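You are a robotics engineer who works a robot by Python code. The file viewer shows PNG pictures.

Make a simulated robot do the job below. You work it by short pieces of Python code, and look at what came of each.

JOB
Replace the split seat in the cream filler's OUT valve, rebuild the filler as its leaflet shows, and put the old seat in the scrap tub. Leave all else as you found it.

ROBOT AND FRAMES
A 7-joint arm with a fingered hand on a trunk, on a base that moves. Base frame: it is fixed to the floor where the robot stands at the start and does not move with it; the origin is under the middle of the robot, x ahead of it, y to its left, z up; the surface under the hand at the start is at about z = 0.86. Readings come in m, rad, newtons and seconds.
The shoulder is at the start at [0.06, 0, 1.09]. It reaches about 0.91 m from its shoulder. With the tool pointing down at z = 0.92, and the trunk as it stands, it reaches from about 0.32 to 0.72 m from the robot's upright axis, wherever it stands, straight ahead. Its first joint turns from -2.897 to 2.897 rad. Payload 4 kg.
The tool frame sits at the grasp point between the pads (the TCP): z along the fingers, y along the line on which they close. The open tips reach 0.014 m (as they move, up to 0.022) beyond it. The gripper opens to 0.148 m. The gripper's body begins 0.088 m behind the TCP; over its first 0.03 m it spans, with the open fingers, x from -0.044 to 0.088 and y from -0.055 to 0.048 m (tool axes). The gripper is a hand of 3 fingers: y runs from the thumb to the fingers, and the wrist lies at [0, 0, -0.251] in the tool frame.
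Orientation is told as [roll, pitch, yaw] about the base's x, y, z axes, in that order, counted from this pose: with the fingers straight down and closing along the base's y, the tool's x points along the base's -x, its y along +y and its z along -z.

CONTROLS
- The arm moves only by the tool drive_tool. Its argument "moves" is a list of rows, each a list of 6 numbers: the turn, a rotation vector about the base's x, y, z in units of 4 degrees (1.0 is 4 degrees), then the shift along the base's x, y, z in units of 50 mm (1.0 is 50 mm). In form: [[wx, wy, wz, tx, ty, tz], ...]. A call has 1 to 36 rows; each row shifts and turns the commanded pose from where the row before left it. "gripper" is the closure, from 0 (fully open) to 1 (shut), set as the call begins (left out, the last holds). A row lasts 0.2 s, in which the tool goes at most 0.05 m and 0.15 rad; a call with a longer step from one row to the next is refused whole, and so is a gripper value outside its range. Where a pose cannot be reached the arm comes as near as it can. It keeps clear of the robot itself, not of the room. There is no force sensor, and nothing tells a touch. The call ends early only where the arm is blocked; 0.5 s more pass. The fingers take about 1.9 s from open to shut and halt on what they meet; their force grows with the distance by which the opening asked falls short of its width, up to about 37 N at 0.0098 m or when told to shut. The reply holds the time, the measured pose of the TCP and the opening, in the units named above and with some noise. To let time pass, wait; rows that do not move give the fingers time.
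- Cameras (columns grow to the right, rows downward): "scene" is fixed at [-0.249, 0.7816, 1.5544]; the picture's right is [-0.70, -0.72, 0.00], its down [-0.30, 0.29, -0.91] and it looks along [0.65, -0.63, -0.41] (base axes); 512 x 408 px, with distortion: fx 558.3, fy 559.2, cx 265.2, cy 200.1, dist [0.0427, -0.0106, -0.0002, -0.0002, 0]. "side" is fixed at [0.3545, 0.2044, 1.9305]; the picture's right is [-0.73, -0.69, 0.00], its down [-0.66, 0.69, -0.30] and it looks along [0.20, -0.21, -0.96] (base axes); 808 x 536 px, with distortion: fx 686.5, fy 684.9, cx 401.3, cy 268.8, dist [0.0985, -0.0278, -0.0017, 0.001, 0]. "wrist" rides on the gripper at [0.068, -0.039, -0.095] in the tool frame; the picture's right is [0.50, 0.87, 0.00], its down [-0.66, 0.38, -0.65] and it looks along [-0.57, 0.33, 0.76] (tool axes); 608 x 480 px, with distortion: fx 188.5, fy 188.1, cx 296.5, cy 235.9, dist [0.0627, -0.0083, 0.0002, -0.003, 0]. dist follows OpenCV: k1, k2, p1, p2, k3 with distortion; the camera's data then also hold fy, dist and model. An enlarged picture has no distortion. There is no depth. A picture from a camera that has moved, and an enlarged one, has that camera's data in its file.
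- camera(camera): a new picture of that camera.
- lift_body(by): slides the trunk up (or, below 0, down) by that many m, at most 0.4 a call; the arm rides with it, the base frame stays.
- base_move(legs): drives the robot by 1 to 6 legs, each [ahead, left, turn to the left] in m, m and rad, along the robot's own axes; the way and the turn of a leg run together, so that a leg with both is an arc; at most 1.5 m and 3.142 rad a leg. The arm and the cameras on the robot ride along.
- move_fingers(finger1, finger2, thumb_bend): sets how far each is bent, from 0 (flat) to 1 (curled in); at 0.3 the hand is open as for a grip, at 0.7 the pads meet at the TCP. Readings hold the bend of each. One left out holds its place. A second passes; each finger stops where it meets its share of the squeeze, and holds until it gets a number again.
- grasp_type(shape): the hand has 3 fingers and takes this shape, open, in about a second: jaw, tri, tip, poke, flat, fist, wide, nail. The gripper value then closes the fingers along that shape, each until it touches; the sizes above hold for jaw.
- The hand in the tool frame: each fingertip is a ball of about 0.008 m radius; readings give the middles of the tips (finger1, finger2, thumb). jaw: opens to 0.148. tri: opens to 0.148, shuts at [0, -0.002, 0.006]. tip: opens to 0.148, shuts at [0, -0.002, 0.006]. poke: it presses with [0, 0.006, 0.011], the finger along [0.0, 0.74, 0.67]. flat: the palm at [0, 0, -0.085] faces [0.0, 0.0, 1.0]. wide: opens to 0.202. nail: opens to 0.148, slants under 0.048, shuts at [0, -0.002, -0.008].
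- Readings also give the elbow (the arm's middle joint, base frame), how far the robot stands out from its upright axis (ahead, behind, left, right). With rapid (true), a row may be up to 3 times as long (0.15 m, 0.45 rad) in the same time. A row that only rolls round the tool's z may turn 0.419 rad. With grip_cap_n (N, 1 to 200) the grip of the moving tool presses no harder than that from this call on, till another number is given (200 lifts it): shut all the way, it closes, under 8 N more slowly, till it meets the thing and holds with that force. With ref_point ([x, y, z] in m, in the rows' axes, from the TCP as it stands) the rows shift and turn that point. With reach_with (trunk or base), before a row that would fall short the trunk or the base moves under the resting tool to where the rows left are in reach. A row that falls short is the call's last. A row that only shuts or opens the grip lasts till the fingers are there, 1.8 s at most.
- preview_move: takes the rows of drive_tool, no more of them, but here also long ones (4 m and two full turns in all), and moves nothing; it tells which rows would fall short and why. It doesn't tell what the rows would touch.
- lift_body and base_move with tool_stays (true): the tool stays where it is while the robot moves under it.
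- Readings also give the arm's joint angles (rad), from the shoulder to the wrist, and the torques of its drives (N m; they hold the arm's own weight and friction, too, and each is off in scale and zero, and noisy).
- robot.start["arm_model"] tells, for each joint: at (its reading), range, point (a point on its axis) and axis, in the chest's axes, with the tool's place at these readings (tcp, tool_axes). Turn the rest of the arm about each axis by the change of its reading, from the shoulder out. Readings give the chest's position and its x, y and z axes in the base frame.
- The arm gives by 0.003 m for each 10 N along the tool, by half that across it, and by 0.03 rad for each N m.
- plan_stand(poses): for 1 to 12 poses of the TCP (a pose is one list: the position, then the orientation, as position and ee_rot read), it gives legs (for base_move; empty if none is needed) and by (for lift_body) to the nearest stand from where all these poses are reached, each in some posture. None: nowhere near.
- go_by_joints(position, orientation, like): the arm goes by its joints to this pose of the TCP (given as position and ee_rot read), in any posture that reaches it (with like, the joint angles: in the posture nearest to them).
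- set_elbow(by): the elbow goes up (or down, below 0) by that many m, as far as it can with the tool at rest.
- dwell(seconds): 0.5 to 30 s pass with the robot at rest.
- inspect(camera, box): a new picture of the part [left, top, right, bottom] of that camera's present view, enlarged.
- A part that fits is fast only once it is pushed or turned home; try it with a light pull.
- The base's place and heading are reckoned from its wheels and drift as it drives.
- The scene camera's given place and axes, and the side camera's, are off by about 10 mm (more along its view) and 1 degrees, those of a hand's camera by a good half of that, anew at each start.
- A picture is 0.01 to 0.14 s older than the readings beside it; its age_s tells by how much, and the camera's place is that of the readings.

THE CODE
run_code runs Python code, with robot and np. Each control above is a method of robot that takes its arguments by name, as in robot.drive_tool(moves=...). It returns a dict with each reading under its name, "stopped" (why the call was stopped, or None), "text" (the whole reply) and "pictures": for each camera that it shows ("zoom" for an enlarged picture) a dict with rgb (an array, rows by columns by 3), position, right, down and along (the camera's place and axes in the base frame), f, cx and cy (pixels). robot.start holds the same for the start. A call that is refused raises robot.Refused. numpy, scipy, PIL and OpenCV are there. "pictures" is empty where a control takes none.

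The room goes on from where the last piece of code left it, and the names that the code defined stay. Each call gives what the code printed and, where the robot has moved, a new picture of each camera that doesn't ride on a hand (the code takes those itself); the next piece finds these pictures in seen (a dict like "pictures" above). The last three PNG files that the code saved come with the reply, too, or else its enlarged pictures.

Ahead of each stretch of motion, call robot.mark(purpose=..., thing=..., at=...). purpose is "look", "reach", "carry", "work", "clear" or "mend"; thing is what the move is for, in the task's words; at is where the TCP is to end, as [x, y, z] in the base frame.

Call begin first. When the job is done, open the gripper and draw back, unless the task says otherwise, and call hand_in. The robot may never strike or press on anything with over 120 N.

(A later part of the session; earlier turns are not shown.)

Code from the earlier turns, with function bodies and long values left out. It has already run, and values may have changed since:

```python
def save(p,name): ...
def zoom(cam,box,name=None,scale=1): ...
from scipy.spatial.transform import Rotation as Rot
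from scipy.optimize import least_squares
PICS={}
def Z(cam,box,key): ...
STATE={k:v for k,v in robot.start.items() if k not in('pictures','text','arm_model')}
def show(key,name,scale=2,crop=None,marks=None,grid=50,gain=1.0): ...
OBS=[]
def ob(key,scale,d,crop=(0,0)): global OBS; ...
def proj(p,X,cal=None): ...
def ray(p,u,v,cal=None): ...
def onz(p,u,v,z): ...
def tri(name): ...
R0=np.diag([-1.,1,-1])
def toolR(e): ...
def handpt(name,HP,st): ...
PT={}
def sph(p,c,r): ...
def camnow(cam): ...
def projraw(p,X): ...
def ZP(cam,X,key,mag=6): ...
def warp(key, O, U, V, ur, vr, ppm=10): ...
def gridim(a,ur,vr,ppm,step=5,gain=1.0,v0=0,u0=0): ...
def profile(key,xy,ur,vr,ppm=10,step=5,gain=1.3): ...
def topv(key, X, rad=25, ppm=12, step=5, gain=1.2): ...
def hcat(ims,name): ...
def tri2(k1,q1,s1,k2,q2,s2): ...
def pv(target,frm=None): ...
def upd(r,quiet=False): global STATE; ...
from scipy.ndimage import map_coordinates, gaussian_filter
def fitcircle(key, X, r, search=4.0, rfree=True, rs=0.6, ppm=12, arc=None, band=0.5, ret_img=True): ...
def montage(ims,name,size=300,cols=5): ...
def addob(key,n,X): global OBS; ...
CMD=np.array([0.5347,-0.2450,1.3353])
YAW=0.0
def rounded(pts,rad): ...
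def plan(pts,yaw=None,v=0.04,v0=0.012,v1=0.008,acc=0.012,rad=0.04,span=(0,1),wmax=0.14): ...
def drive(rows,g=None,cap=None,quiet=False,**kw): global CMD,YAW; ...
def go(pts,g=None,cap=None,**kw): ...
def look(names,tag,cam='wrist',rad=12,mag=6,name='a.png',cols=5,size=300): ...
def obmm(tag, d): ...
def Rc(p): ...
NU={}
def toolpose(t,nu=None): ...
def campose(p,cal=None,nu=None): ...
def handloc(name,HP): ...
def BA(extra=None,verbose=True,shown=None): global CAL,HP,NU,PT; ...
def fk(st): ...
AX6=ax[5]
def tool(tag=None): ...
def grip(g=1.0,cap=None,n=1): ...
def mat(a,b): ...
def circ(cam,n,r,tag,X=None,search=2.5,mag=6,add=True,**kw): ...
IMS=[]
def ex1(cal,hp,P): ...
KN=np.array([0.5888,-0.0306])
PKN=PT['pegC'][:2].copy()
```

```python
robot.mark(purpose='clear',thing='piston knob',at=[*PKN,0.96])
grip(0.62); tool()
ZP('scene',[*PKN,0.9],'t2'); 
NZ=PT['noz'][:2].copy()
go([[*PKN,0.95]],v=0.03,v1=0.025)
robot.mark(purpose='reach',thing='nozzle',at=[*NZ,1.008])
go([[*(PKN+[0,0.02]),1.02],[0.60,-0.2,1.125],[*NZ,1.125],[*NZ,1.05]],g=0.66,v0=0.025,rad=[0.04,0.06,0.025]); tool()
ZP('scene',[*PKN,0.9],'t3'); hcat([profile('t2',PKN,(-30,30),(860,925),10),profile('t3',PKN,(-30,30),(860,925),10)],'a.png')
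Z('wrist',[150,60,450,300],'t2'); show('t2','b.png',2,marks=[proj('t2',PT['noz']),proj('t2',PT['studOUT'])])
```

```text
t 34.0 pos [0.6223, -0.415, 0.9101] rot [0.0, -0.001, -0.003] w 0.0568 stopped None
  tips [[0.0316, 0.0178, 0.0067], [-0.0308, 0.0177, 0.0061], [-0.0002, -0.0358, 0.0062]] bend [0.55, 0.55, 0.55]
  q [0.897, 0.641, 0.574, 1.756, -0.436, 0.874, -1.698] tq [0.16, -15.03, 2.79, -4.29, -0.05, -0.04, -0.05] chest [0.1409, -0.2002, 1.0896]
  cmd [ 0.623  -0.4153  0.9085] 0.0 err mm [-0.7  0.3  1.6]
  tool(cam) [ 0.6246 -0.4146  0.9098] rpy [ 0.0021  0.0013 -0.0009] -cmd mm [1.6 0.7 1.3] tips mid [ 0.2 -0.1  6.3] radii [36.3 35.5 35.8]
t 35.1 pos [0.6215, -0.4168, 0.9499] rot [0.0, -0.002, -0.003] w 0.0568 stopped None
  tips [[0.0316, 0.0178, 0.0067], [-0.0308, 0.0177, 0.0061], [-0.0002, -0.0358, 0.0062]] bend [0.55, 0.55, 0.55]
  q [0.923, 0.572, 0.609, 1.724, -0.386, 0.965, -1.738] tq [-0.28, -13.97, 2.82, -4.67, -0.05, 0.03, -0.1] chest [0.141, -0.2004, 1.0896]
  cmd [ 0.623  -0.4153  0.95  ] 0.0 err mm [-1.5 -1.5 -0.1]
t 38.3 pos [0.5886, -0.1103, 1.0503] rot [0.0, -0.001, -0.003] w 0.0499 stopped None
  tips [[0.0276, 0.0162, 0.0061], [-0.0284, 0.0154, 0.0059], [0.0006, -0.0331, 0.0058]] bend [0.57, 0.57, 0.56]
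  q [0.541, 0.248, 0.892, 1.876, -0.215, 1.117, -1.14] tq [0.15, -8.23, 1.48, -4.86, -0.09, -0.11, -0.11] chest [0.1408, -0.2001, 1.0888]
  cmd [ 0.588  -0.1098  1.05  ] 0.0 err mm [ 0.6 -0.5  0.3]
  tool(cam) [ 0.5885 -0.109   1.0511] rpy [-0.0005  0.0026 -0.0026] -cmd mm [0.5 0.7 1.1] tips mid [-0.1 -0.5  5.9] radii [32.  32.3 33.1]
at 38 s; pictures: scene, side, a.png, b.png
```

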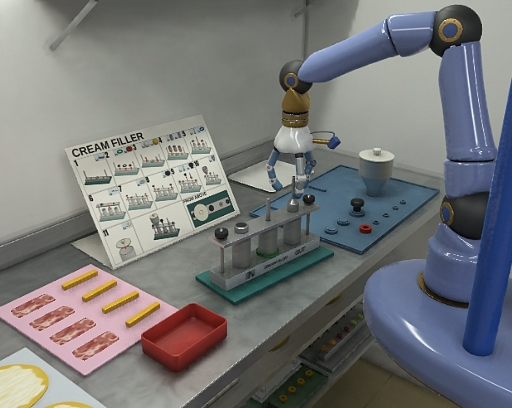

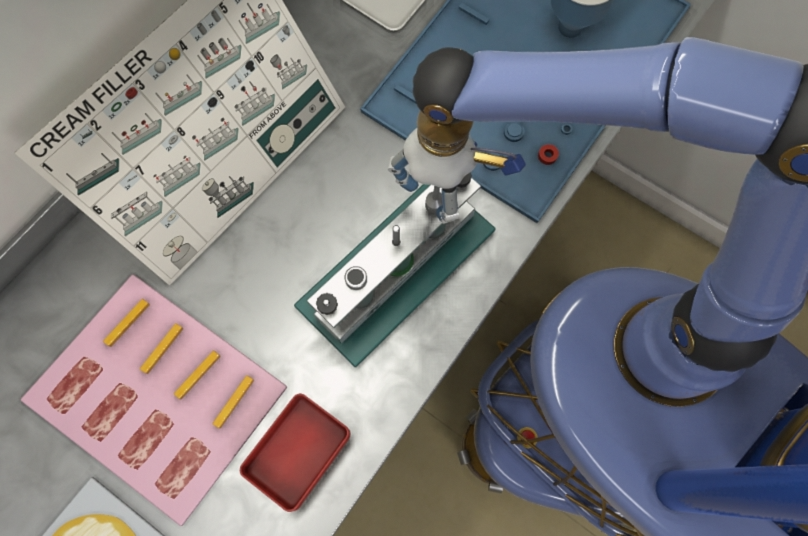

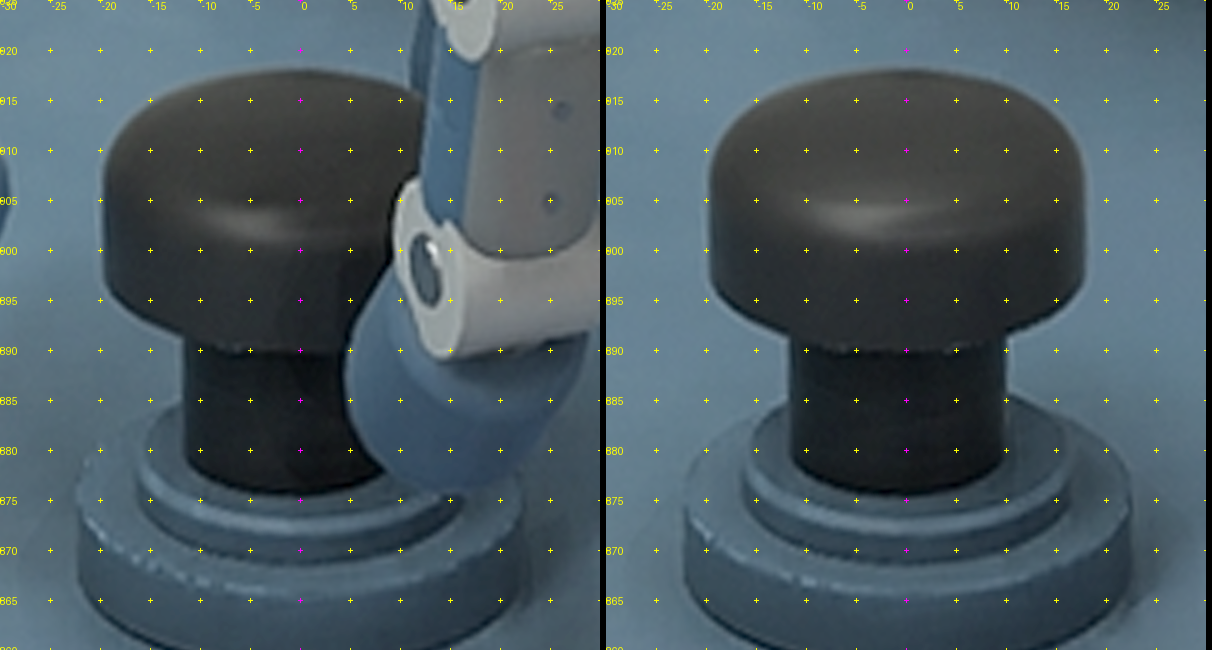

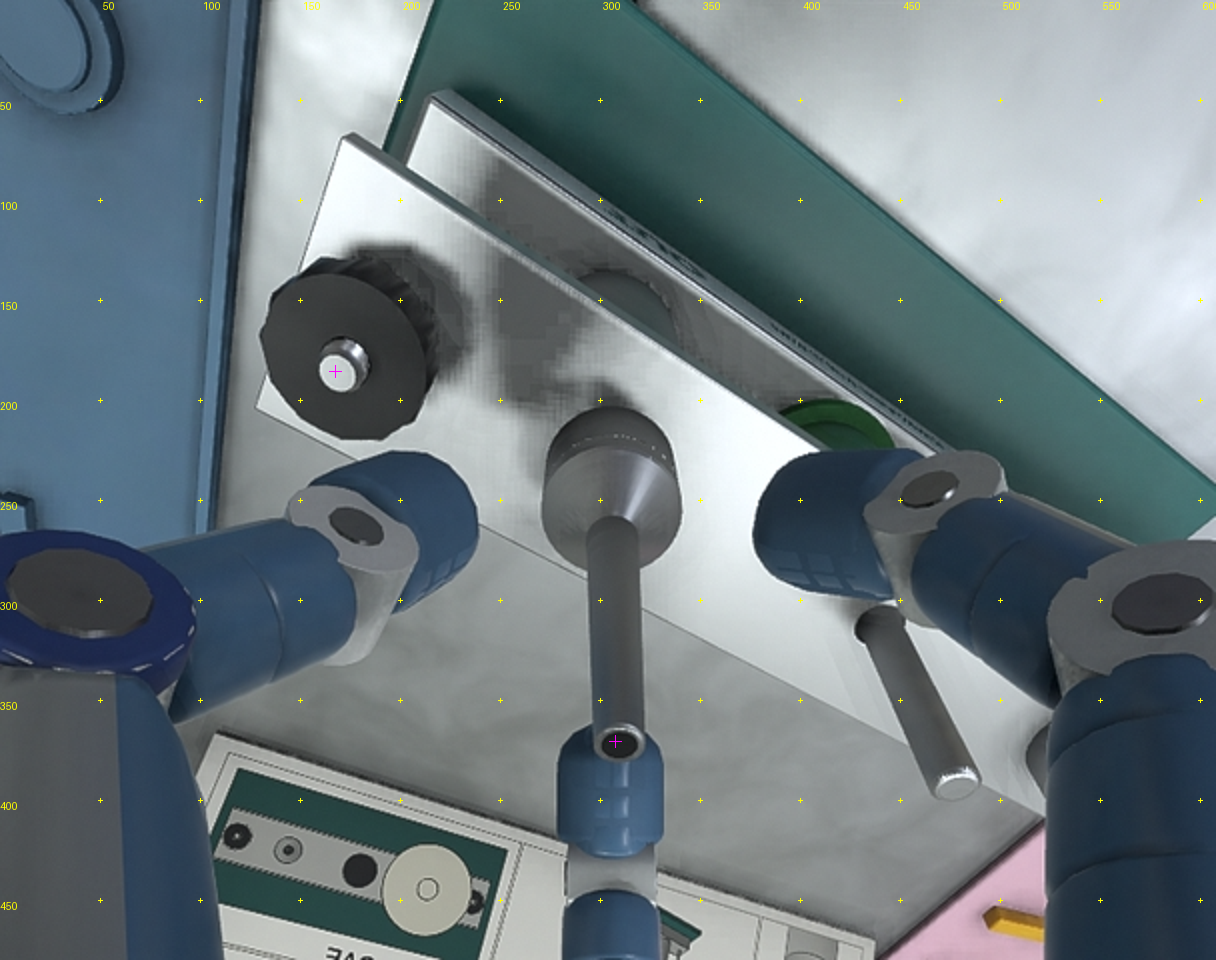

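```python
RADS=dict(noz=2.45,studIN=3.0,studOUT=3.0,col=11.87,seat=16.1,cupA=6.0,cupB=6.0,pegA=12.3,pegB=12.3)
def tagnow(): return 'w%g_'%STATE['time_s']
def solve_nu():
    T=STATE['time_s']; use=[o for o in OBS if PICS[o[0]]['cam']=='wrist' and PICS[o[0]]['state']['time_s']==T and o[1] in PT]
    def f(n):
        out=list(n/np.array([0.0015]*3+[0.001]*3))
        for k,nm,u,v in use:
            p=PICS[k]; R,t=campose(p,None,{T:n}); q=(PT[nm]-t)@R; sg=np.hypot(0.7,0.00015*p['f']/q[2])
            out+=[(p['f']*q[0]/q[2]+p['cx']-u)/sg,(p['f']*q[1]/q[2]+p['cy']-v)/sg]
        return np.array(out)
    s=least_squares(f,np.zeros(6),x_scale=0.001,loss='soft_l1',f_scale=2); NU[T]=s.x
    R,x=toolpose(T); print('  TRUE',x,'rpy',Rot.from_matrix(R@R0.T).as_euler('xyz'),'-cmd mm',np.round((x-CMD)*1000,2),'nu',np.round(s.x*1000,1),'res',np.round(f(s.x)[6:],1))
    return x
def loc(names,name='a.png'):
    global IMS,OBS
    IMS=[]; tg=tagnow()
    for n in names:
        r=RADS[n]; X=PT[n]; k=tg+n
        p=camnow('wrist'); dist=np.linalg.norm(X-p['position']); mag=float(np.clip(0.33*480/(2*(r+5)/1000/dist*188)/1.0,2,6))
        ZP('wrist',X,k,mag); C,R,inl,im=fitcircle(k,X,r,search=2.5,rs=0.3,ppm=20 if r<5 else 12)
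        print('  ',n,'d mm',np.round((C-X)[:2]*1000,2),'r',round(R,2),'inl',round(inl,2)); IMS.append((k,im))
        if inl>0.55: addob(k,n,C)
    if name: montage(IMS,name,200,6)
    return solve_nu()
x=loc(['noz','studOUT','pegA'])
look(['pl_nO','pl_fO','bl_nO','mat_nI'],tagnow(),name='b.png',cols=4,size=240,rad=6)
```

```text
noz d mm [0.37 0.88] r 2.51 inl 0.8
   studOUT d mm [0.1  0.44] r 3.0 inl 1.0
   pegA d mm [-0.33  0.33] r 12.36 inl 0.71
  TRUE [ 0.5886 -0.1096  1.0505] rpy [-0.0008  0.0018 -0.002 ] -cmd mm [0.69 0.2  0.47] nu [-0.2 -0.7  0.6  0.2 -0.5 -0.6] res [-0.1 -0.1  0.2 -0.3 -0.3  0.3]
at 38 s; pictures: a.png, b.png
```

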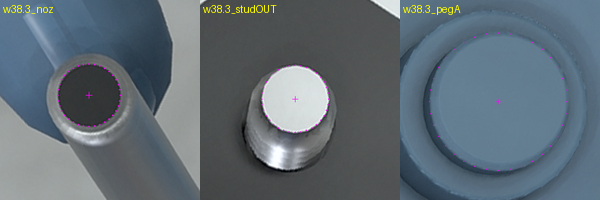

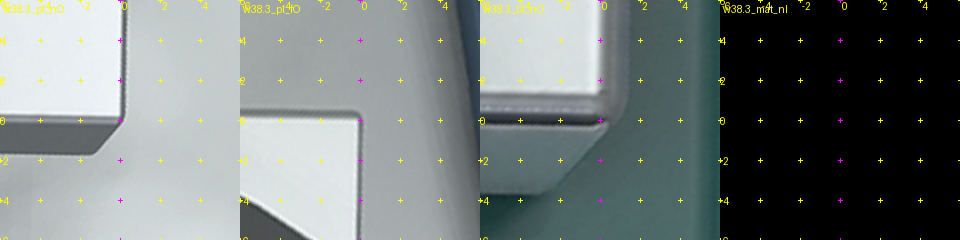

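```python
obmm(tagnow(),dict(pl_nO=(0.1,0.05),pl_fO=(0.05,0.3)))
NZc=NZ-np.array([0.0006,0.0002])
robot.mark(purpose='reach',thing='nozzle',at=[*NZc,1.005])
rows=plan([[*NZc,1.03]],yaw=np.radians(45),v=0.02,v0=0.02,v1=0.02)
c0,y0=CMD.copy(),YAW; CMD=np.array([*NZc,1.03]); rows+=plan([[*NZc,1.005]],v=0.012,v0=0.008,v1=0.006); CMD=c0
drive(rows,g=0.68); tool()
grip(1.0,25); tool()
ZP('scene',[*NZ,1.03],'t1',5); 
robot.mark(purpose='work',thing='nozzle (pull off)',at=[*NZc,1.035])
go([[*NZc,1.035]],v=0.008,v0=0.004,v1=0.008,acc=0.002); tool()
ZP('scene',[*NZ,1.04],'t2',4.5); hcat([profile('t1',NZ,(-45,45),(975,1110),7),profile('t2',NZ,(-45,45),(975,1110),7)],'a.png')
```

```text
t 40.7 pos [0.586, -0.1097, 1.0058] rot [0.003, 0.001, 0.779] w 0.0492 stopped None
  tips [[0.0275, 0.0164, 0.0047], [-0.0284, 0.0154, 0.0059], [0.0004, -0.0325, 0.0056]] bend [0.58, 0.57, 0.57]
  q [0.593, 0.36, 0.988, 1.951, -0.351, 1.016, -1.798] tq [-0.33, -9.58, 2.76, -4.31, -0.09, -0.15, -0.03] chest [0.1409, -0.2002, 1.0888]
  cmd [ 0.5874 -0.11    1.005 ] 0.785 err mm [-1.4  0.3  0.8]
  tool(cam) [ 0.5875 -0.1102  1.0063] rpy [0.0016 0.0048 0.7807] -cmd mm [ 0.2 -0.2  1.3] tips mid [-0.2 -0.2  5.4] radii [32.  32.3 32.5]
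t 42.9 pos [0.5866, -0.1101, 1.0048] rot [0.003, 0.001, 0.778] w 0.0249 stopped None
  tips [[0.0171, 0.0105, 0.0049], [-0.0152, 0.0089, 0.0052], [0.0, -0.0179, 0.0053]] bend [0.64, 0.65, 0.63]
  q [0.593, 0.36, 0.986, 1.953, -0.353, 1.016, -1.798] tq [0.47, -10.69, 3.34, -6.18, -0.03, -0.02, -0.11] chest [0.1411, -0.2001, 1.0888]
  cmd [ 0.5874 -0.11    1.005 ] 0.785 err mm [-0.8 -0.1 -0.2]
  tool(cam) [ 0.5888 -0.11    1.0048] rpy [-0.0012  0.0041  0.7824] -cmd mm [ 1.5 -0.  -0.2] tips mid [0.6 0.5 5.1] radii [20.1 17.6 17.9]
t 44.5 pos [0.5867, -0.1107, 1.0361] rot [0.003, 0.001, 0.778] w 0.0249 stopped None
  tips [[0.0171, 0.0105, 0.0049], [-0.0152, 0.0089, 0.0052], [0.0, -0.0179, 0.0053]] bend [0.64, 0.66, 0.63]
  q [0.634, 0.305, 1.019, 1.904, -0.293, 1.093, -1.85] tq [-0.42, -8.17, 2.19, -5.31, -0.14, 0.02, -0.03] chest [0.141, -0.2001, 1.0888]
  cmd [ 0.5874 -0.11    1.035 ] 0.785 err mm [-0.7 -0.7  1.1]
  tool(cam) [ 0.5873 -0.1114  1.0355] rpy [0.0006 0.004  0.7798] -cmd mm [-0.  -1.4  0.5] tips mid [0.6 0.5 5.1] radii [20.1 17.6 17.9]
at 44 s; pictures: scene, side, a.png
```

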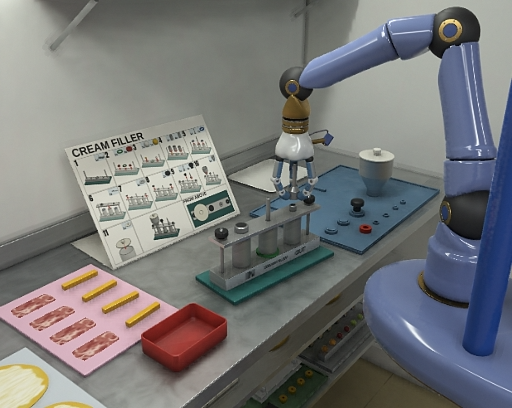

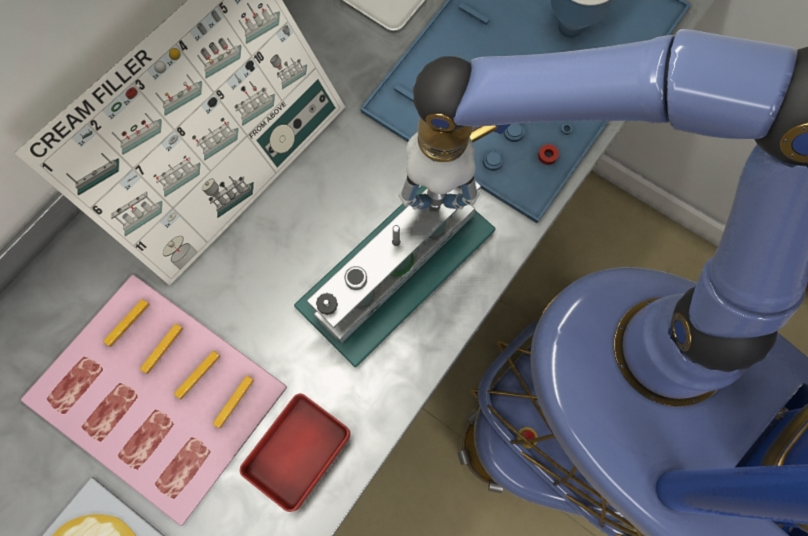

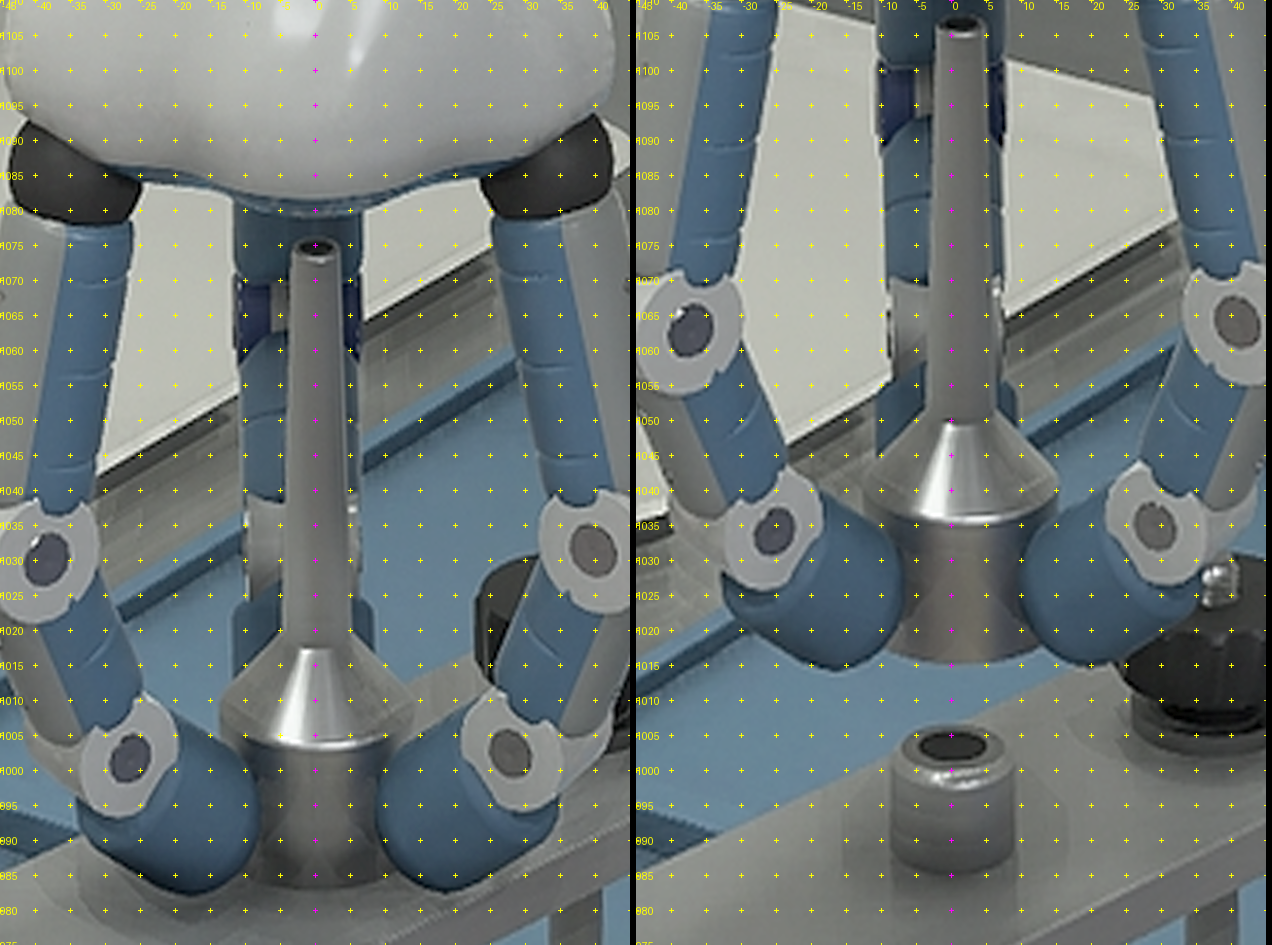

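```python
M0=PT['mat_nI'][:2].copy(); ZM=0.8685
PNZ=mat(0.205,0.04); print(PNZ)
robot.mark(purpose='carry',thing='nozzle',at=[*PNZ,0.884])
go([[0.60,-0.115,1.05],[0.67,-0.19,1.04],[*PNZ,0.96],[*PNZ,0.8845]],v=0.035,v0=0.01,v1=0.004,acc=0.008,rad=[0.01,0.05,0.04],cap=15); tool()
ZP('scene',[*PNZ,0.91],'t1'); ZP('side',[*PNZ,0.88],'t2'); show('t2','b.png',1.2)
hcat([profile('t1',PNZ,(-45,45),(855,960),7)],'a.png')
```

```text
[ 0.6833 -0.2543]
t 47.3 pos [0.6826, -0.2532, 0.8844] rot [0.003, 0.001, 0.778] w 0.0248 stopped None
  tips [[0.0165, 0.0096, 0.0048], [-0.0152, 0.0089, 0.0052], [0.0001, -0.0188, 0.0048]] bend [0.64, 0.65, 0.63]
  q [0.634, 0.777, 0.737, 1.716, -0.639, 0.909, -1.981] tq [0.41, -16.18, 4.2, -3.74, -0.13, -0.12, -0.02] chest [0.1409, -0.2002, 1.0896]
  cmd [ 0.6833 -0.2543  0.8845] 0.785 err mm [-0.7  1.1 -0.1]
  tool(cam) [ 0.6836 -0.2543  0.8852] rpy [0.0009 0.0031 0.7796] -cmd mm [0.3 0.  0.7] tips mid [ 0.5 -0.1  4.9] radii [19.1 17.6 18.8]
at 47 s; pictures: scene, side, b.png, a.png
```

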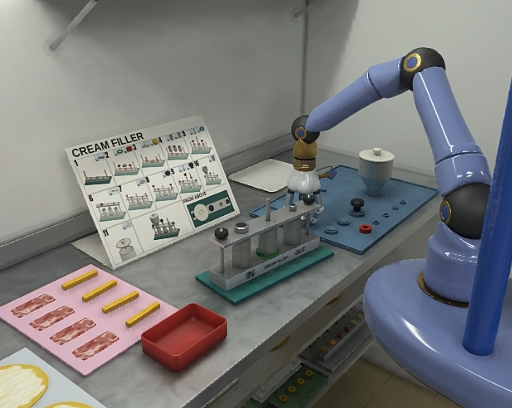

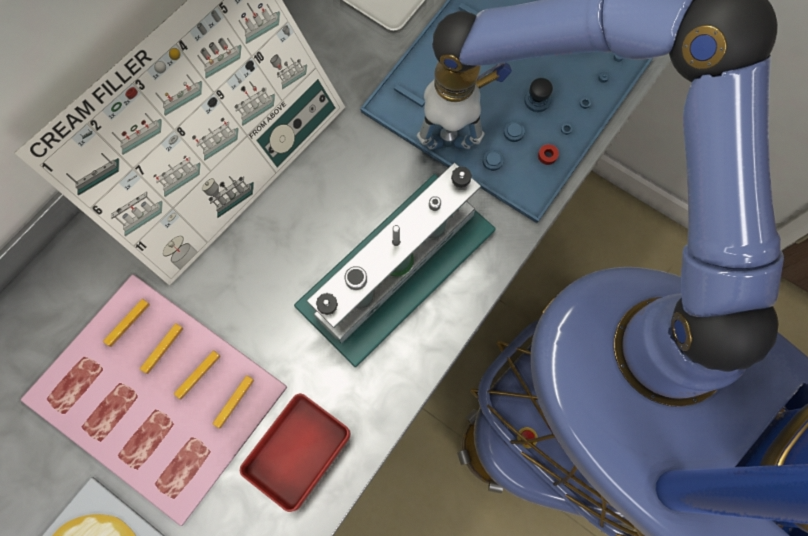

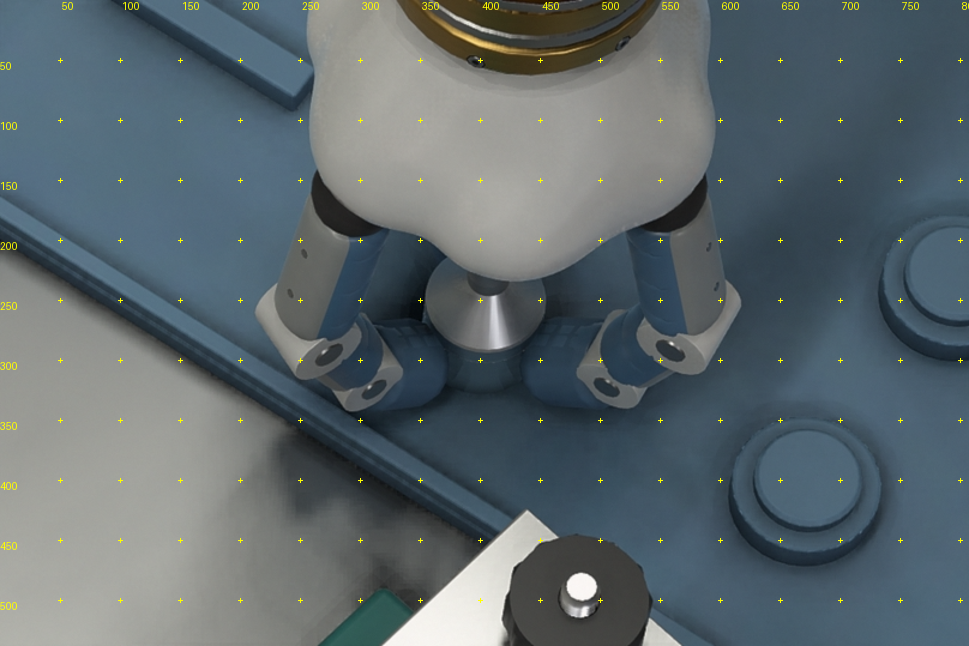

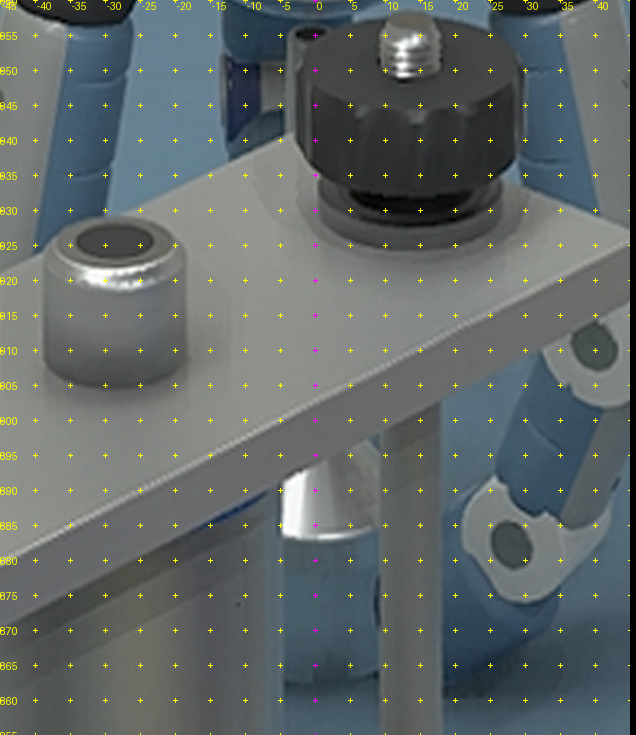

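```python
def W(w): return 1-w/0.148
robot.mark(purpose='clear',thing='nozzle',at=[*PNZ,0.98])
grip(W(0.042))
SO=PT['studOUT'][:2].copy(); SI=PT['studIN'][:2].copy()
robot.mark(purpose='reach',thing='OUT nut',at=[*SO,1.009])
go([[*PNZ,1.0],[*((PNZ+SO)/2),1.055],[*SO,1.06],[*SO,1.035]],yaw=-1.4,v=0.03,rad=[0.025,0.04,0.02],span=(0.1,1)); tool()
x=loc(['studOUT','pegA'])
ZP('scene',[*SO,1.02],'t1'); hcat([profile('t1',SO,(-50,50),(975,1075),8)],'b.png')
Z('wrist',[150,60,450,300],'t2'); show('t2','c.png',2,marks=[proj('t2',PT['studOUT'])])
```

```text
t 48.5 pos [0.6827, -0.2532, 0.8849] rot [0.002, 0.001, 0.781] w 0.0422 stopped None
  tips [[0.0254, 0.0146, 0.0068], [-0.0248, 0.014, 0.0053], [0.0006, -0.0277, 0.0059]] bend [0.59, 0.59, 0.58]
  q [0.634, 0.775, 0.737, 1.716, -0.639, 0.909, -1.981] tq [-0.08, -15.31, 3.89, -3.54, -0.05, -0.05, -0.08] chest [0.1409, -0.2002, 1.0896]
  cmd [ 0.6833 -0.2543  0.8845] 0.785 err mm [-0.6  1.1  0.4]
t 52.8 pos [0.5863, -0.1639, 1.0357] rot [-0.001, 0.002, -1.403] w 0.0433 stopped None
  tips [[0.0254, 0.0146, 0.0068], [-0.0252, 0.0139, 0.0066], [-0.0002, -0.0294, 0.007]] bend [0.59, 0.59, 0.58]
  q [0.403, 0.182, 0.552, 1.937, -0.106, 1.052, 0.023] tq [0.42, -9.41, 1.16, -5.37, 0.03, -0.02, -0.05] chest [0.141, -0.2002, 1.0893]
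  cmd [ 0.5869 -0.1648  1.035 ] -1.4 err mm [-0.6  0.9  0.7]
  tool(cam) [ 0.5878 -0.1658  1.0367] rpy [-0.0003  0.004  -1.3993] -cmd mm [ 0.9 -1.   1.7] tips mid [-0.  -0.3  6.8] radii [29.3 28.8 29.4]
   studOUT d mm [ 0.46 -1.87] r 3.0 inl 0.87
   pegA d mm [ 0.37 -1.61] r 12.39 inl 0.42
  TRUE [ 0.5877 -0.1642  1.0361] rpy [-0.0003  0.0041 -1.3993] -cmd mm [0.73 0.53 1.06] nu [ 0.1  0.  -0.  -0.2  1.5 -0.7] res [ 0.1 -0.2]
at 53 s; pictures: scene, side, a.png, b.png, c.png
```

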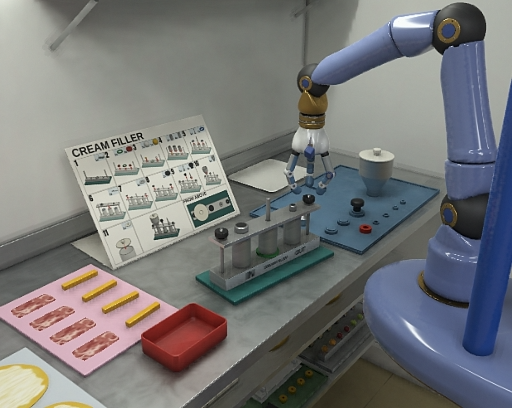

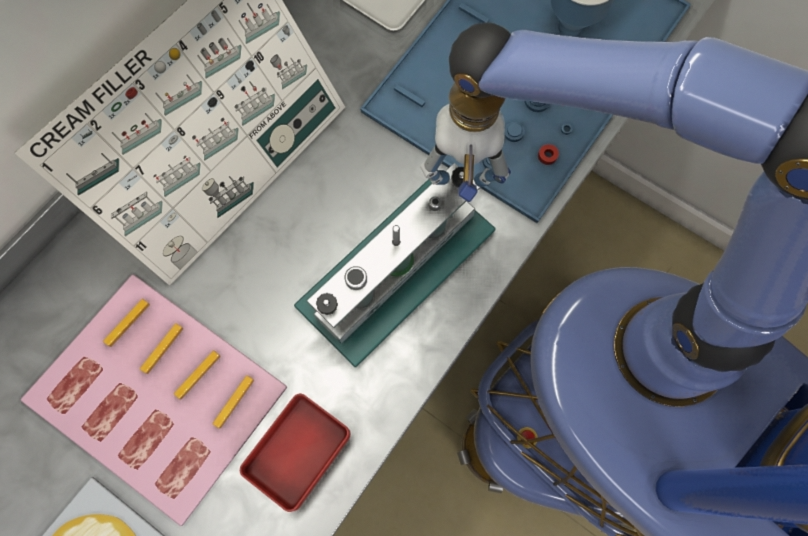

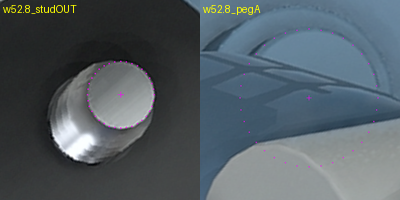

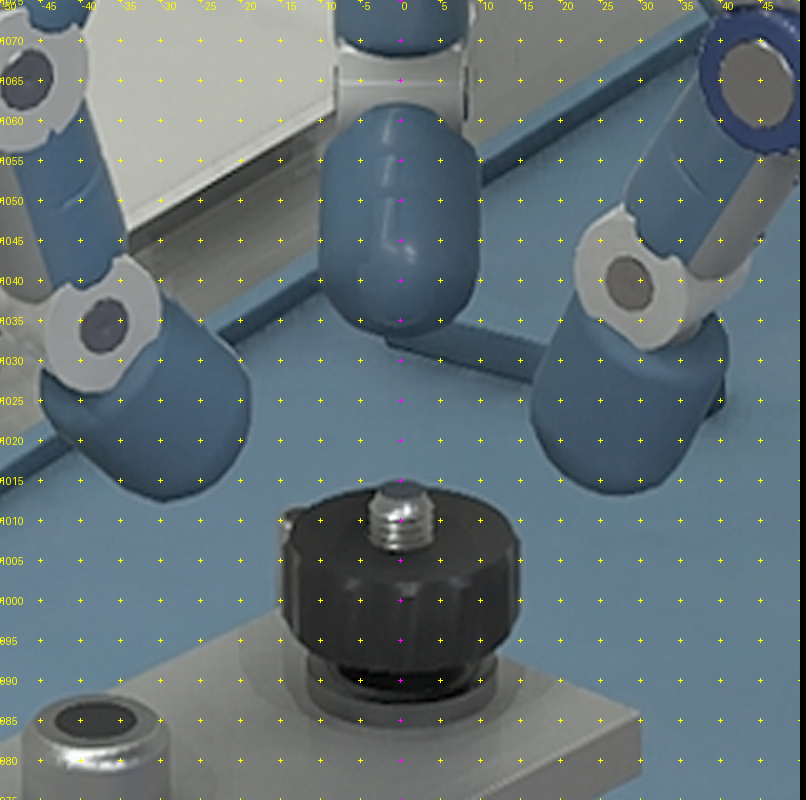

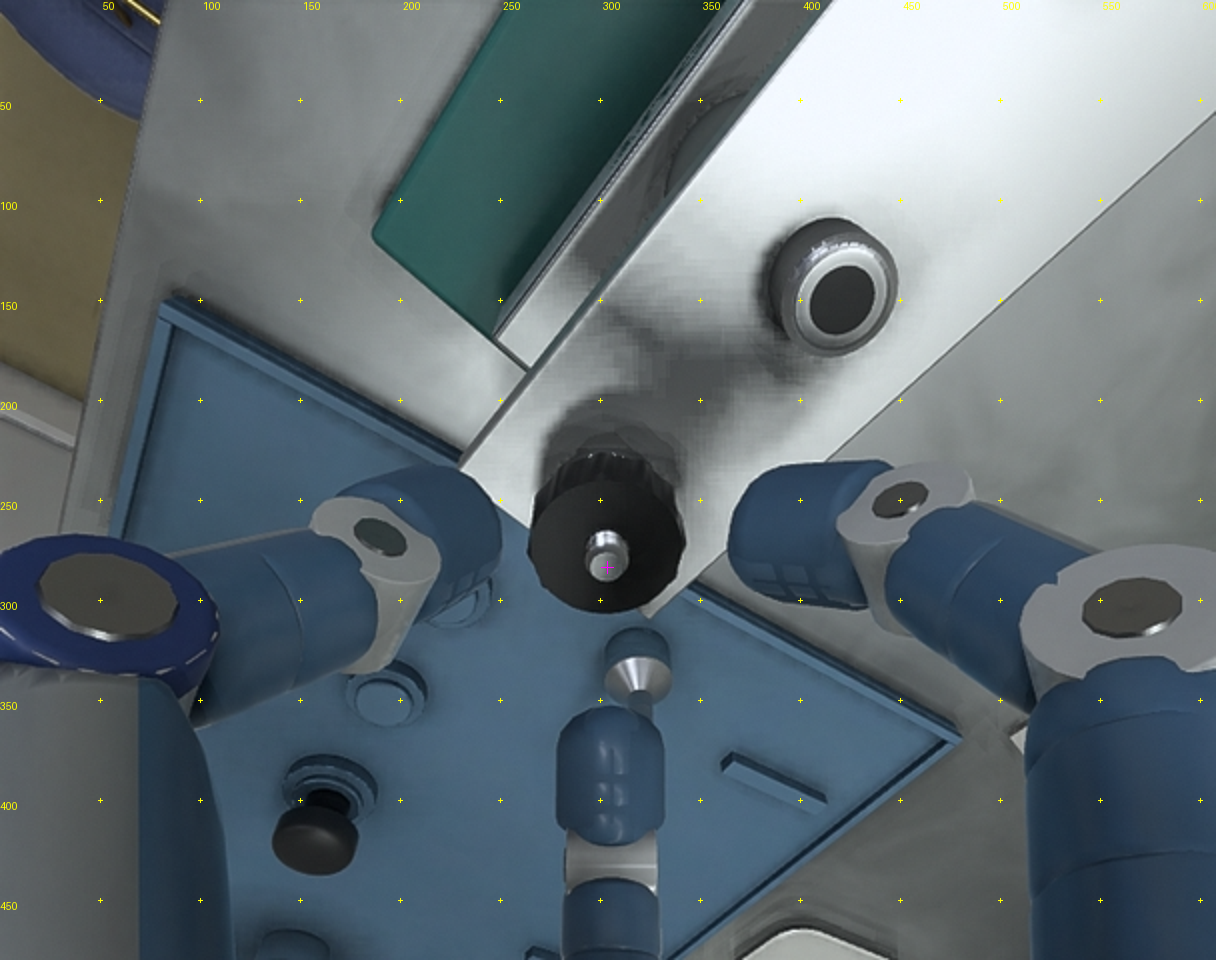

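```python
IMS=[]; PT['spig']=np.array([*NZ,1.0035]); RADS['spig']=5.0
circ('wrist','spig',5.0,tagnow(),rs=0.4); circ('scene','spig',5.0,'sc8',rs=0.4,search=1.5)
SOc=SO-np.array([0.0006,0.0004])
def roll(ang,dz=0,step=0.40):
    n=int(np.ceil(abs(ang)/step+1)); w=np.ones(n); w[0]=w[-1]=0.5; w/=w.sum()
    return [[0,0,float(np.degrees(ang*k)/4),0,0,float(dz*k/0.05)] for k in w]
robot.mark(purpose='reach',thing='OUT nut',at=[*SOc,1.008])
go([[*SOc,1.008]],v=0.012,v0=0.008,v1=0.006); tool()
grip(1.0,25); tool()
robot.mark(purpose='work',thing='OUT nut (unscrew)',at=[*SOc,1.008])
drive(roll(2.8,step=0.25)); tool(); print(robot.camera(camera='side')['text'])
ZP('scene',[*SO,1.01],'t1'); hcat([profile('t1',SO,(-50,50),(975,1045),10)],'b.png')
Z('wrist',[240,160,370,265],'t2'); show('t2','c.png',1.5,marks=[proj('t2',PT['studOUT'])])
```

```text
w52.8_spig [ 0.5878 -0.1098  1.0035] d mm [-0.19 -0.  ] r 4.98 inl 1.0
sc8spig [ 0.5878 -0.1099  1.0035] d mm [-0.1  -0.13] r 4.9 inl 0.93
t 53.8 pos [0.5856, -0.1648, 1.0095] rot [-0.001, 0.002, -1.401] w 0.0433 stopped None
  tips [[0.0254, 0.0146, 0.0068], [-0.0252, 0.0139, 0.0066], [-0.0002, -0.0294, 0.007]] bend [0.59, 0.59, 0.58]
  q [0.391, 0.218, 0.543, 1.984, -0.133, 0.974, 0.042] tq [-0.09, -10.14, 1.08, -4.63, -0.04, -0.11, -0.11] chest [0.1409, -0.2001, 1.0893]
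  cmd [ 0.5863 -0.1652  1.008 ] -1.4 err mm [-0.7  0.4  1.5]
  tool(cam) [ 0.5871 -0.167   1.0102] rpy [-0.0002  0.0048 -1.3991] -cmd mm [ 0.7 -1.8  2.2] tips mid [-0.  -0.3  6.8] radii [29.3 28.8 29.4]
t 55.1 pos [0.5856, -0.165, 1.0092] rot [-0.001, 0.002, -1.401] w 0.0268 stopped None
  tips [[0.016, 0.0098, 0.0052], [-0.0172, 0.0089, 0.0049], [0.0006, -0.0201, 0.0044]] bend [0.64, 0.64, 0.63]
  q [0.391, 0.218, 0.543, 1.986, -0.133, 0.972, 0.042] tq [-0.2, -10.0, 1.35, -5.08, 0.03, -0.06, -0.02] chest [0.1411, -0.2002, 1.0892]
  cmd [ 0.5863 -0.1652  1.008 ] -1.4 err mm [-0.7  0.2  1.2]
  tool(cam) [ 0.5871 -0.1672  1.0098] rpy [-0.0001  0.0046 -1.3987] -cmd mm [ 0.8 -2.   1.8] tips mid [-0.2 -0.5  4.8] radii [18.8 19.4 20.1]
t 58.1 pos [0.5864, -0.1649, 1.0087] rot [0.003, 0.002, 1.4] w 0.0264 stopped None
  tips [[0.0168, 0.0099, 0.0053], [-0.016, 0.0088, 0.005], [-0.0004, -0.0187, 0.0036]] bend [0.64, 0.65, 0.63]
  q [0.824, 0.354, 1.087, 1.981, -0.37, 1.025, -2.536] tq [1.93, -7.88, 1.34, -4.32, -0.88, 0.34, -0.05] chest [0.1398, -0.2005, 1.0895]
  cmd [ 0.5863 -0.1652  1.008 ] 1.4 err mm [0.1 0.3 0.7]
  tool(cam) [ 0.5868 -0.1645  1.0104] rpy [0.0035 0.0053 1.4003] -cmd mm [0.5 0.7 2.4] tips mid [0.1 0.  4.6] radii [19.5 18.3 18.7]
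taken
at 58 s; pictures: scene, side, b.png, c.png
```

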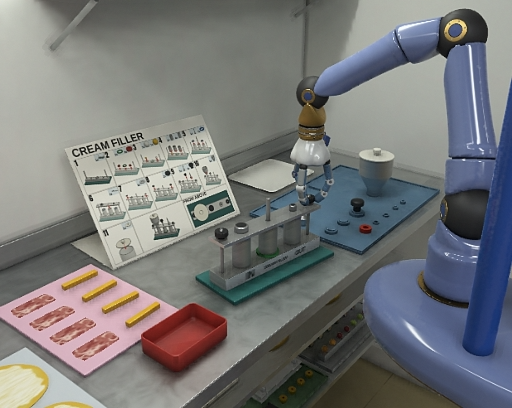

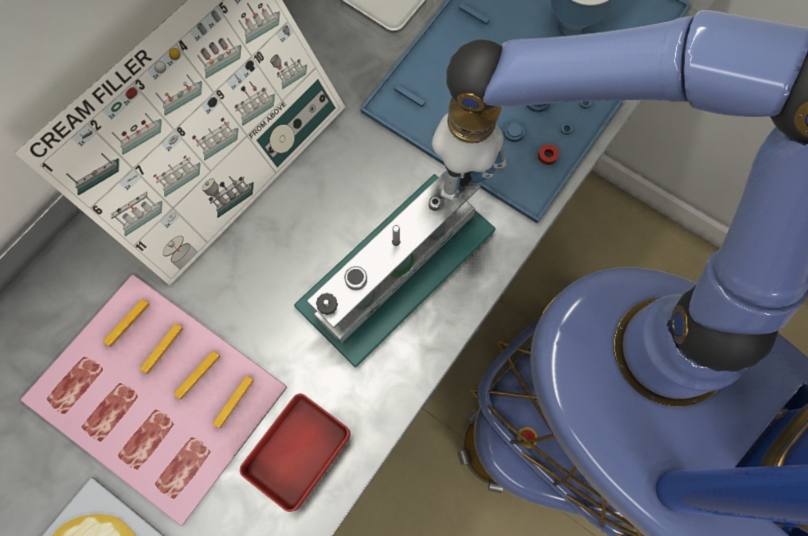

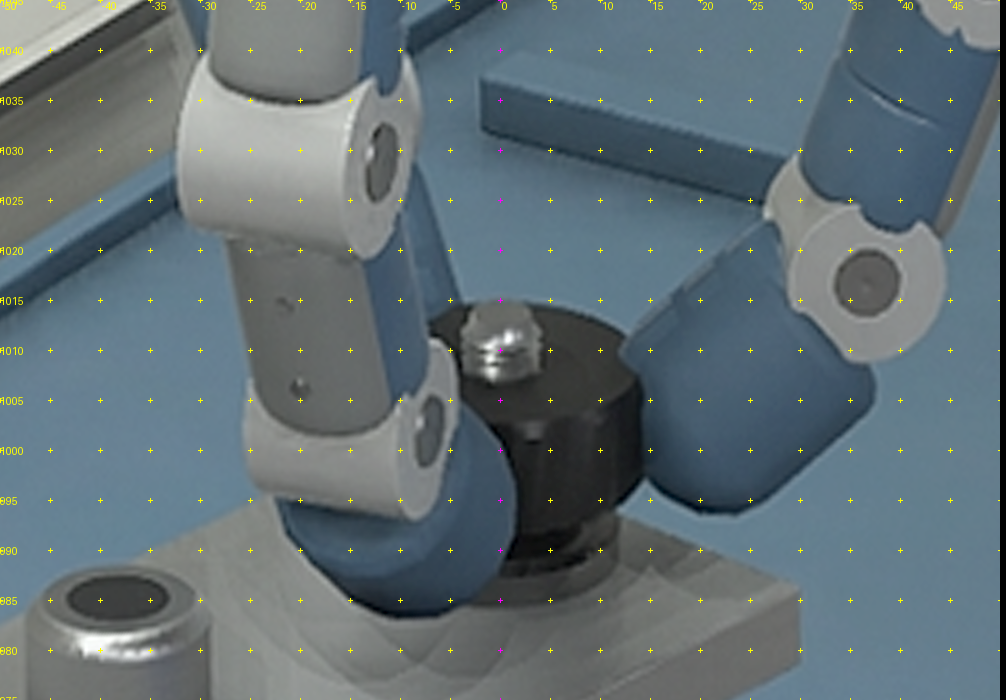

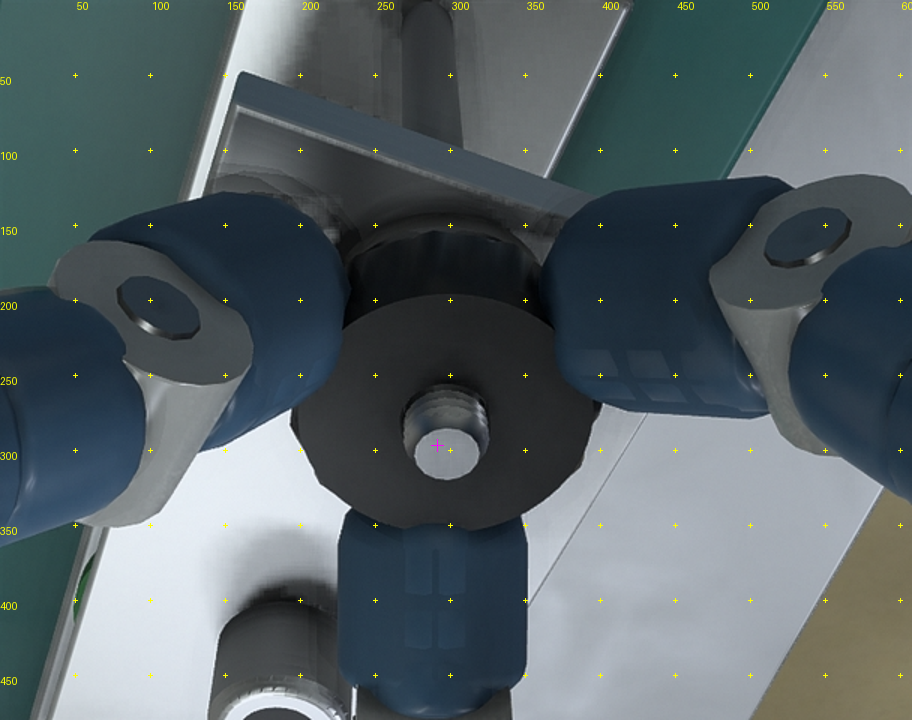

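```python
import time
PITCH=0.00125
def brief(r): 
    print('   t',r['time_s'],'w',r['gripper_width'],'yaw',round(YAW,2),'err',np.round((np.array(r['position'])-CMD)*1000,1),'q7',r['joint angles'][6],'tq',r['joint torques'],r['stopped'] or '')
def dq(rows,g=None,cap=None):
    import io,contextlib
    with contextlib.redirect_stdout(io.StringIO()): r=drive(rows,g,cap,True)
    brief(r)
    if r['stopped']: print(r['text']); raise RuntimeError('stopped')
    return r
ZR=[[0]*6]
def stroke(y0,y1,cap=15,extra=0.0):
    dq(ZR+roll(y0-YAW,step=0.415),g=W(0.040))
    return dq(ZR+roll(y1-y0,dz=(y1-y0)/(2*np.pi)*PITCH+extra,step=0.415),g=1.0,cap=cap)
SH=[]
t0=time.time()
for i in range(3):
    stroke(-4.22,1.54); ZP('scene',[*SO,1.01],'t1'); SH.append(profile('t1',SO,(-20,25),(980,1035),8))
print(time.time()-t0)
hcat(SH,'a.png')
```

```text
   t 62.7 w 0.0405 yaw -4.22 err [-1.5 -0.7  0.5] q7 2.78 tq [-0.3, -10.88, 0.19, -5.18, 0.05, -0.06, 0.0] 
   t 67.1 w 0.0252 yaw 1.54 err [-0.3  0.5  1.7] q7 -2.67 tq [0.67, -9.35, 2.27, -4.39, -0.29, 0.49, -0.02] 
   t 71.6 w 0.0405 yaw -4.22 err [-0.2  0.1  1.6] q7 2.779 tq [-0.21, -10.18, 0.28, -5.1, -0.1, -0.1, -0.09] 
   t 76.1 w 0.0239 yaw 1.54 err [ 1.  -1.3  0.3] q7 -2.691 tq [-1.29, -8.29, 4.29, -5.57, 0.63, -0.65, -0.08] 
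   t 80.6 w 0.0388 yaw -4.22 err [-0.   0.2  1.4] q7 2.779 tq [-0.08, -9.93, 0.58, -4.88, -0.12, -0.1, -0.1] 
   t 85.3 w 0.0242 yaw 1.54 err [-0.8 -0.6  1.5] q7 -2.712 tq [0.17, -8.6, 2.27, -4.71, -0.06, -0.46, -0.04] 
61.321266174316406
at 85 s; pictures: scene, side, a.png
```

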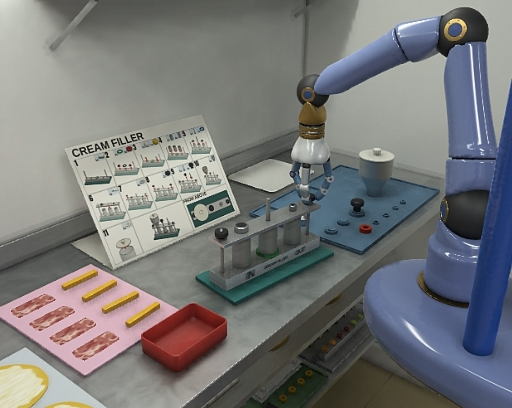

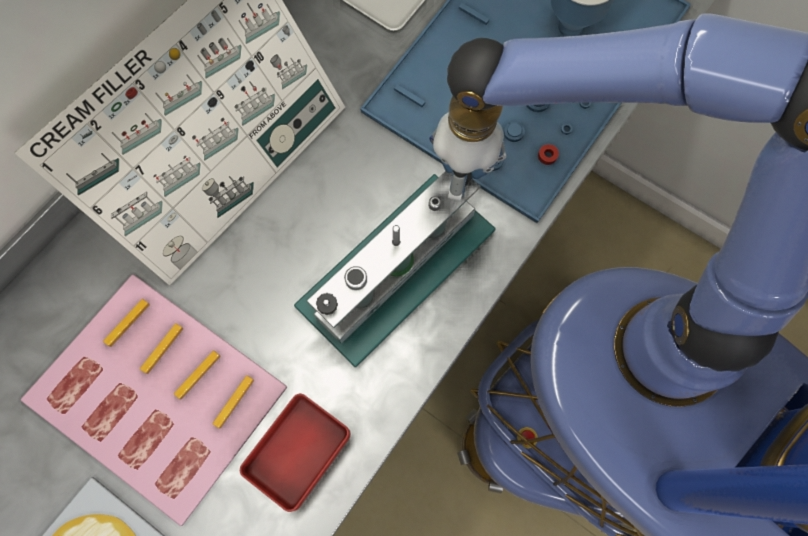

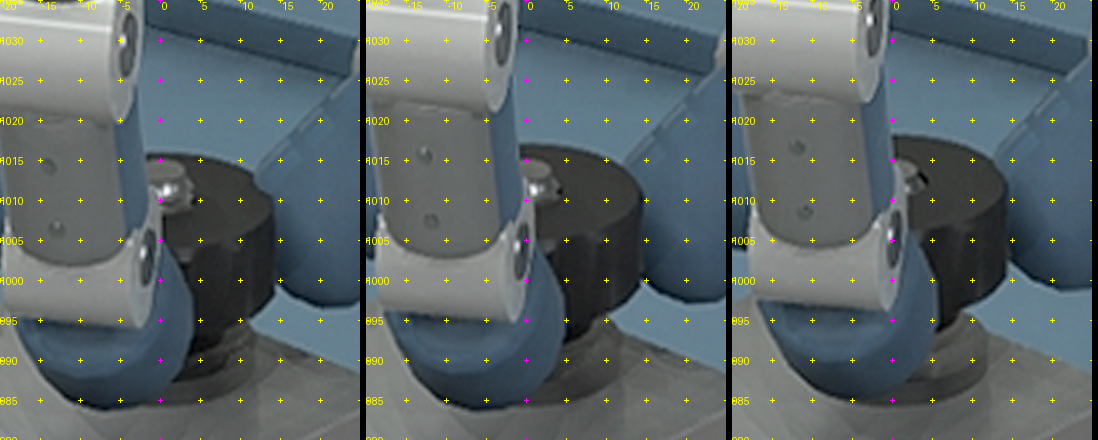

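```python
def nutedge(xy,zexp,us,keep=None):
    ZP('scene',[*xy,1.015],'ne'); R,t=campose(PICS['ne']); d=np.array([xy[0]-t[0],xy[1]-t[1],0]); h=np.linalg.norm(d); d/=h; U=np.array([d[1],-d[0],0])
    k=(t[2]-zexp/1000)/h; ppm=20; vr=(zexp-4,zexp+4)
    a=warp('ne',[xy[0],xy[1],0],U,[0,0,1],us,vr,ppm).astype(float); a=gaussian_filter(a,(1.5,3,0)); L=a.mean(-1)
    zs=[]
    for j in range(0,a.shape[1],4):
        g=L[:-2,j]-L[2:,j]; ok=(np.abs(a[:,j,2]-a[:,j,0])<14)&(L[:,j]<85)
        g=g*np.r_[ok[12:],np.ones(10,bool)]; i=g.argmax()+1; u=us[0]+j/ppm
        zs.append(vr[1]-i/ppm+k*(14-np.sqrt(14**2-u*u)))
    if keep is not None: keep.append(profile('ne',xy,(-20,20),(985,1045),6))
    return float(np.median(zs))
ze=nutedge(SO,1018.2,(1.5,6)); print(ze); E0=1014.25
SH=[]
for i in range(7):
    dq(ZR+roll(-4.22-YAW,step=0.415),g=W(0.040))
    zr=nutedge(SO,ze,(-7,-3),SH)
    dq(ZR+roll(5.76,dz=5.76/(2*np.pi)*PITCH,step=0.415),g=1.0,cap=15)
    z2=nutedge(SO,ze+1.1,(1.5,6),SH); print('released',round(zr-E0,2),'turned',round(z2-E0,2))
    if zr<ze-0.6 or z2<ze+0.5: break
    ze=z2
hcat(SH[-6:],'a.png')
```

```text
1018.1488647553365
   t 89.8 w 0.0389 yaw -4.22 err [-0.4 -0.5  2.6] q7 2.77 tq [-0.05, -9.98, 0.64, -4.72, -0.16, -0.11, -0.11] 
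   t 94.3 w 0.0245 yaw 1.54 err [-0.7 -0.6  0.8] q7 -2.721 tq [0.47, -8.97, 1.2, -4.4, -0.26, 0.23, -0.03] 
released 3.83 turned 5.58
   t 98.8 w 0.0401 yaw -4.22 err [-0.6 -0.6  0.8] q7 2.777 tq [0.09, -9.73, 0.39, -4.76, -0.14, -0.1, -0.1] 
   t 103.3 w 0.023 yaw 1.54 err [-0.2 -0.8  0.8] q7 -2.742 tq [-0.52, -7.92, 2.96, -4.33, 0.49, 0.0, -0.08] 
released 5.02 turned 6.91
   t 107.8 w 0.0407 yaw -4.22 err [ 0.6 -0.2  1.5] q7 2.773 tq [-0.52, -10.55, 0.9, -4.87, -0.09, 0.01, -0.08] 
   t 112.5 w 0.0252 yaw 1.54 err [-1.4 -1.7  1.9] q7 -2.758 tq [-0.23, -8.43, 1.87, -4.84, -0.01, -0.16, 0.0] 
released 4.83 turned 7.61
at 112 s; pictures: scene, side, a.png
```

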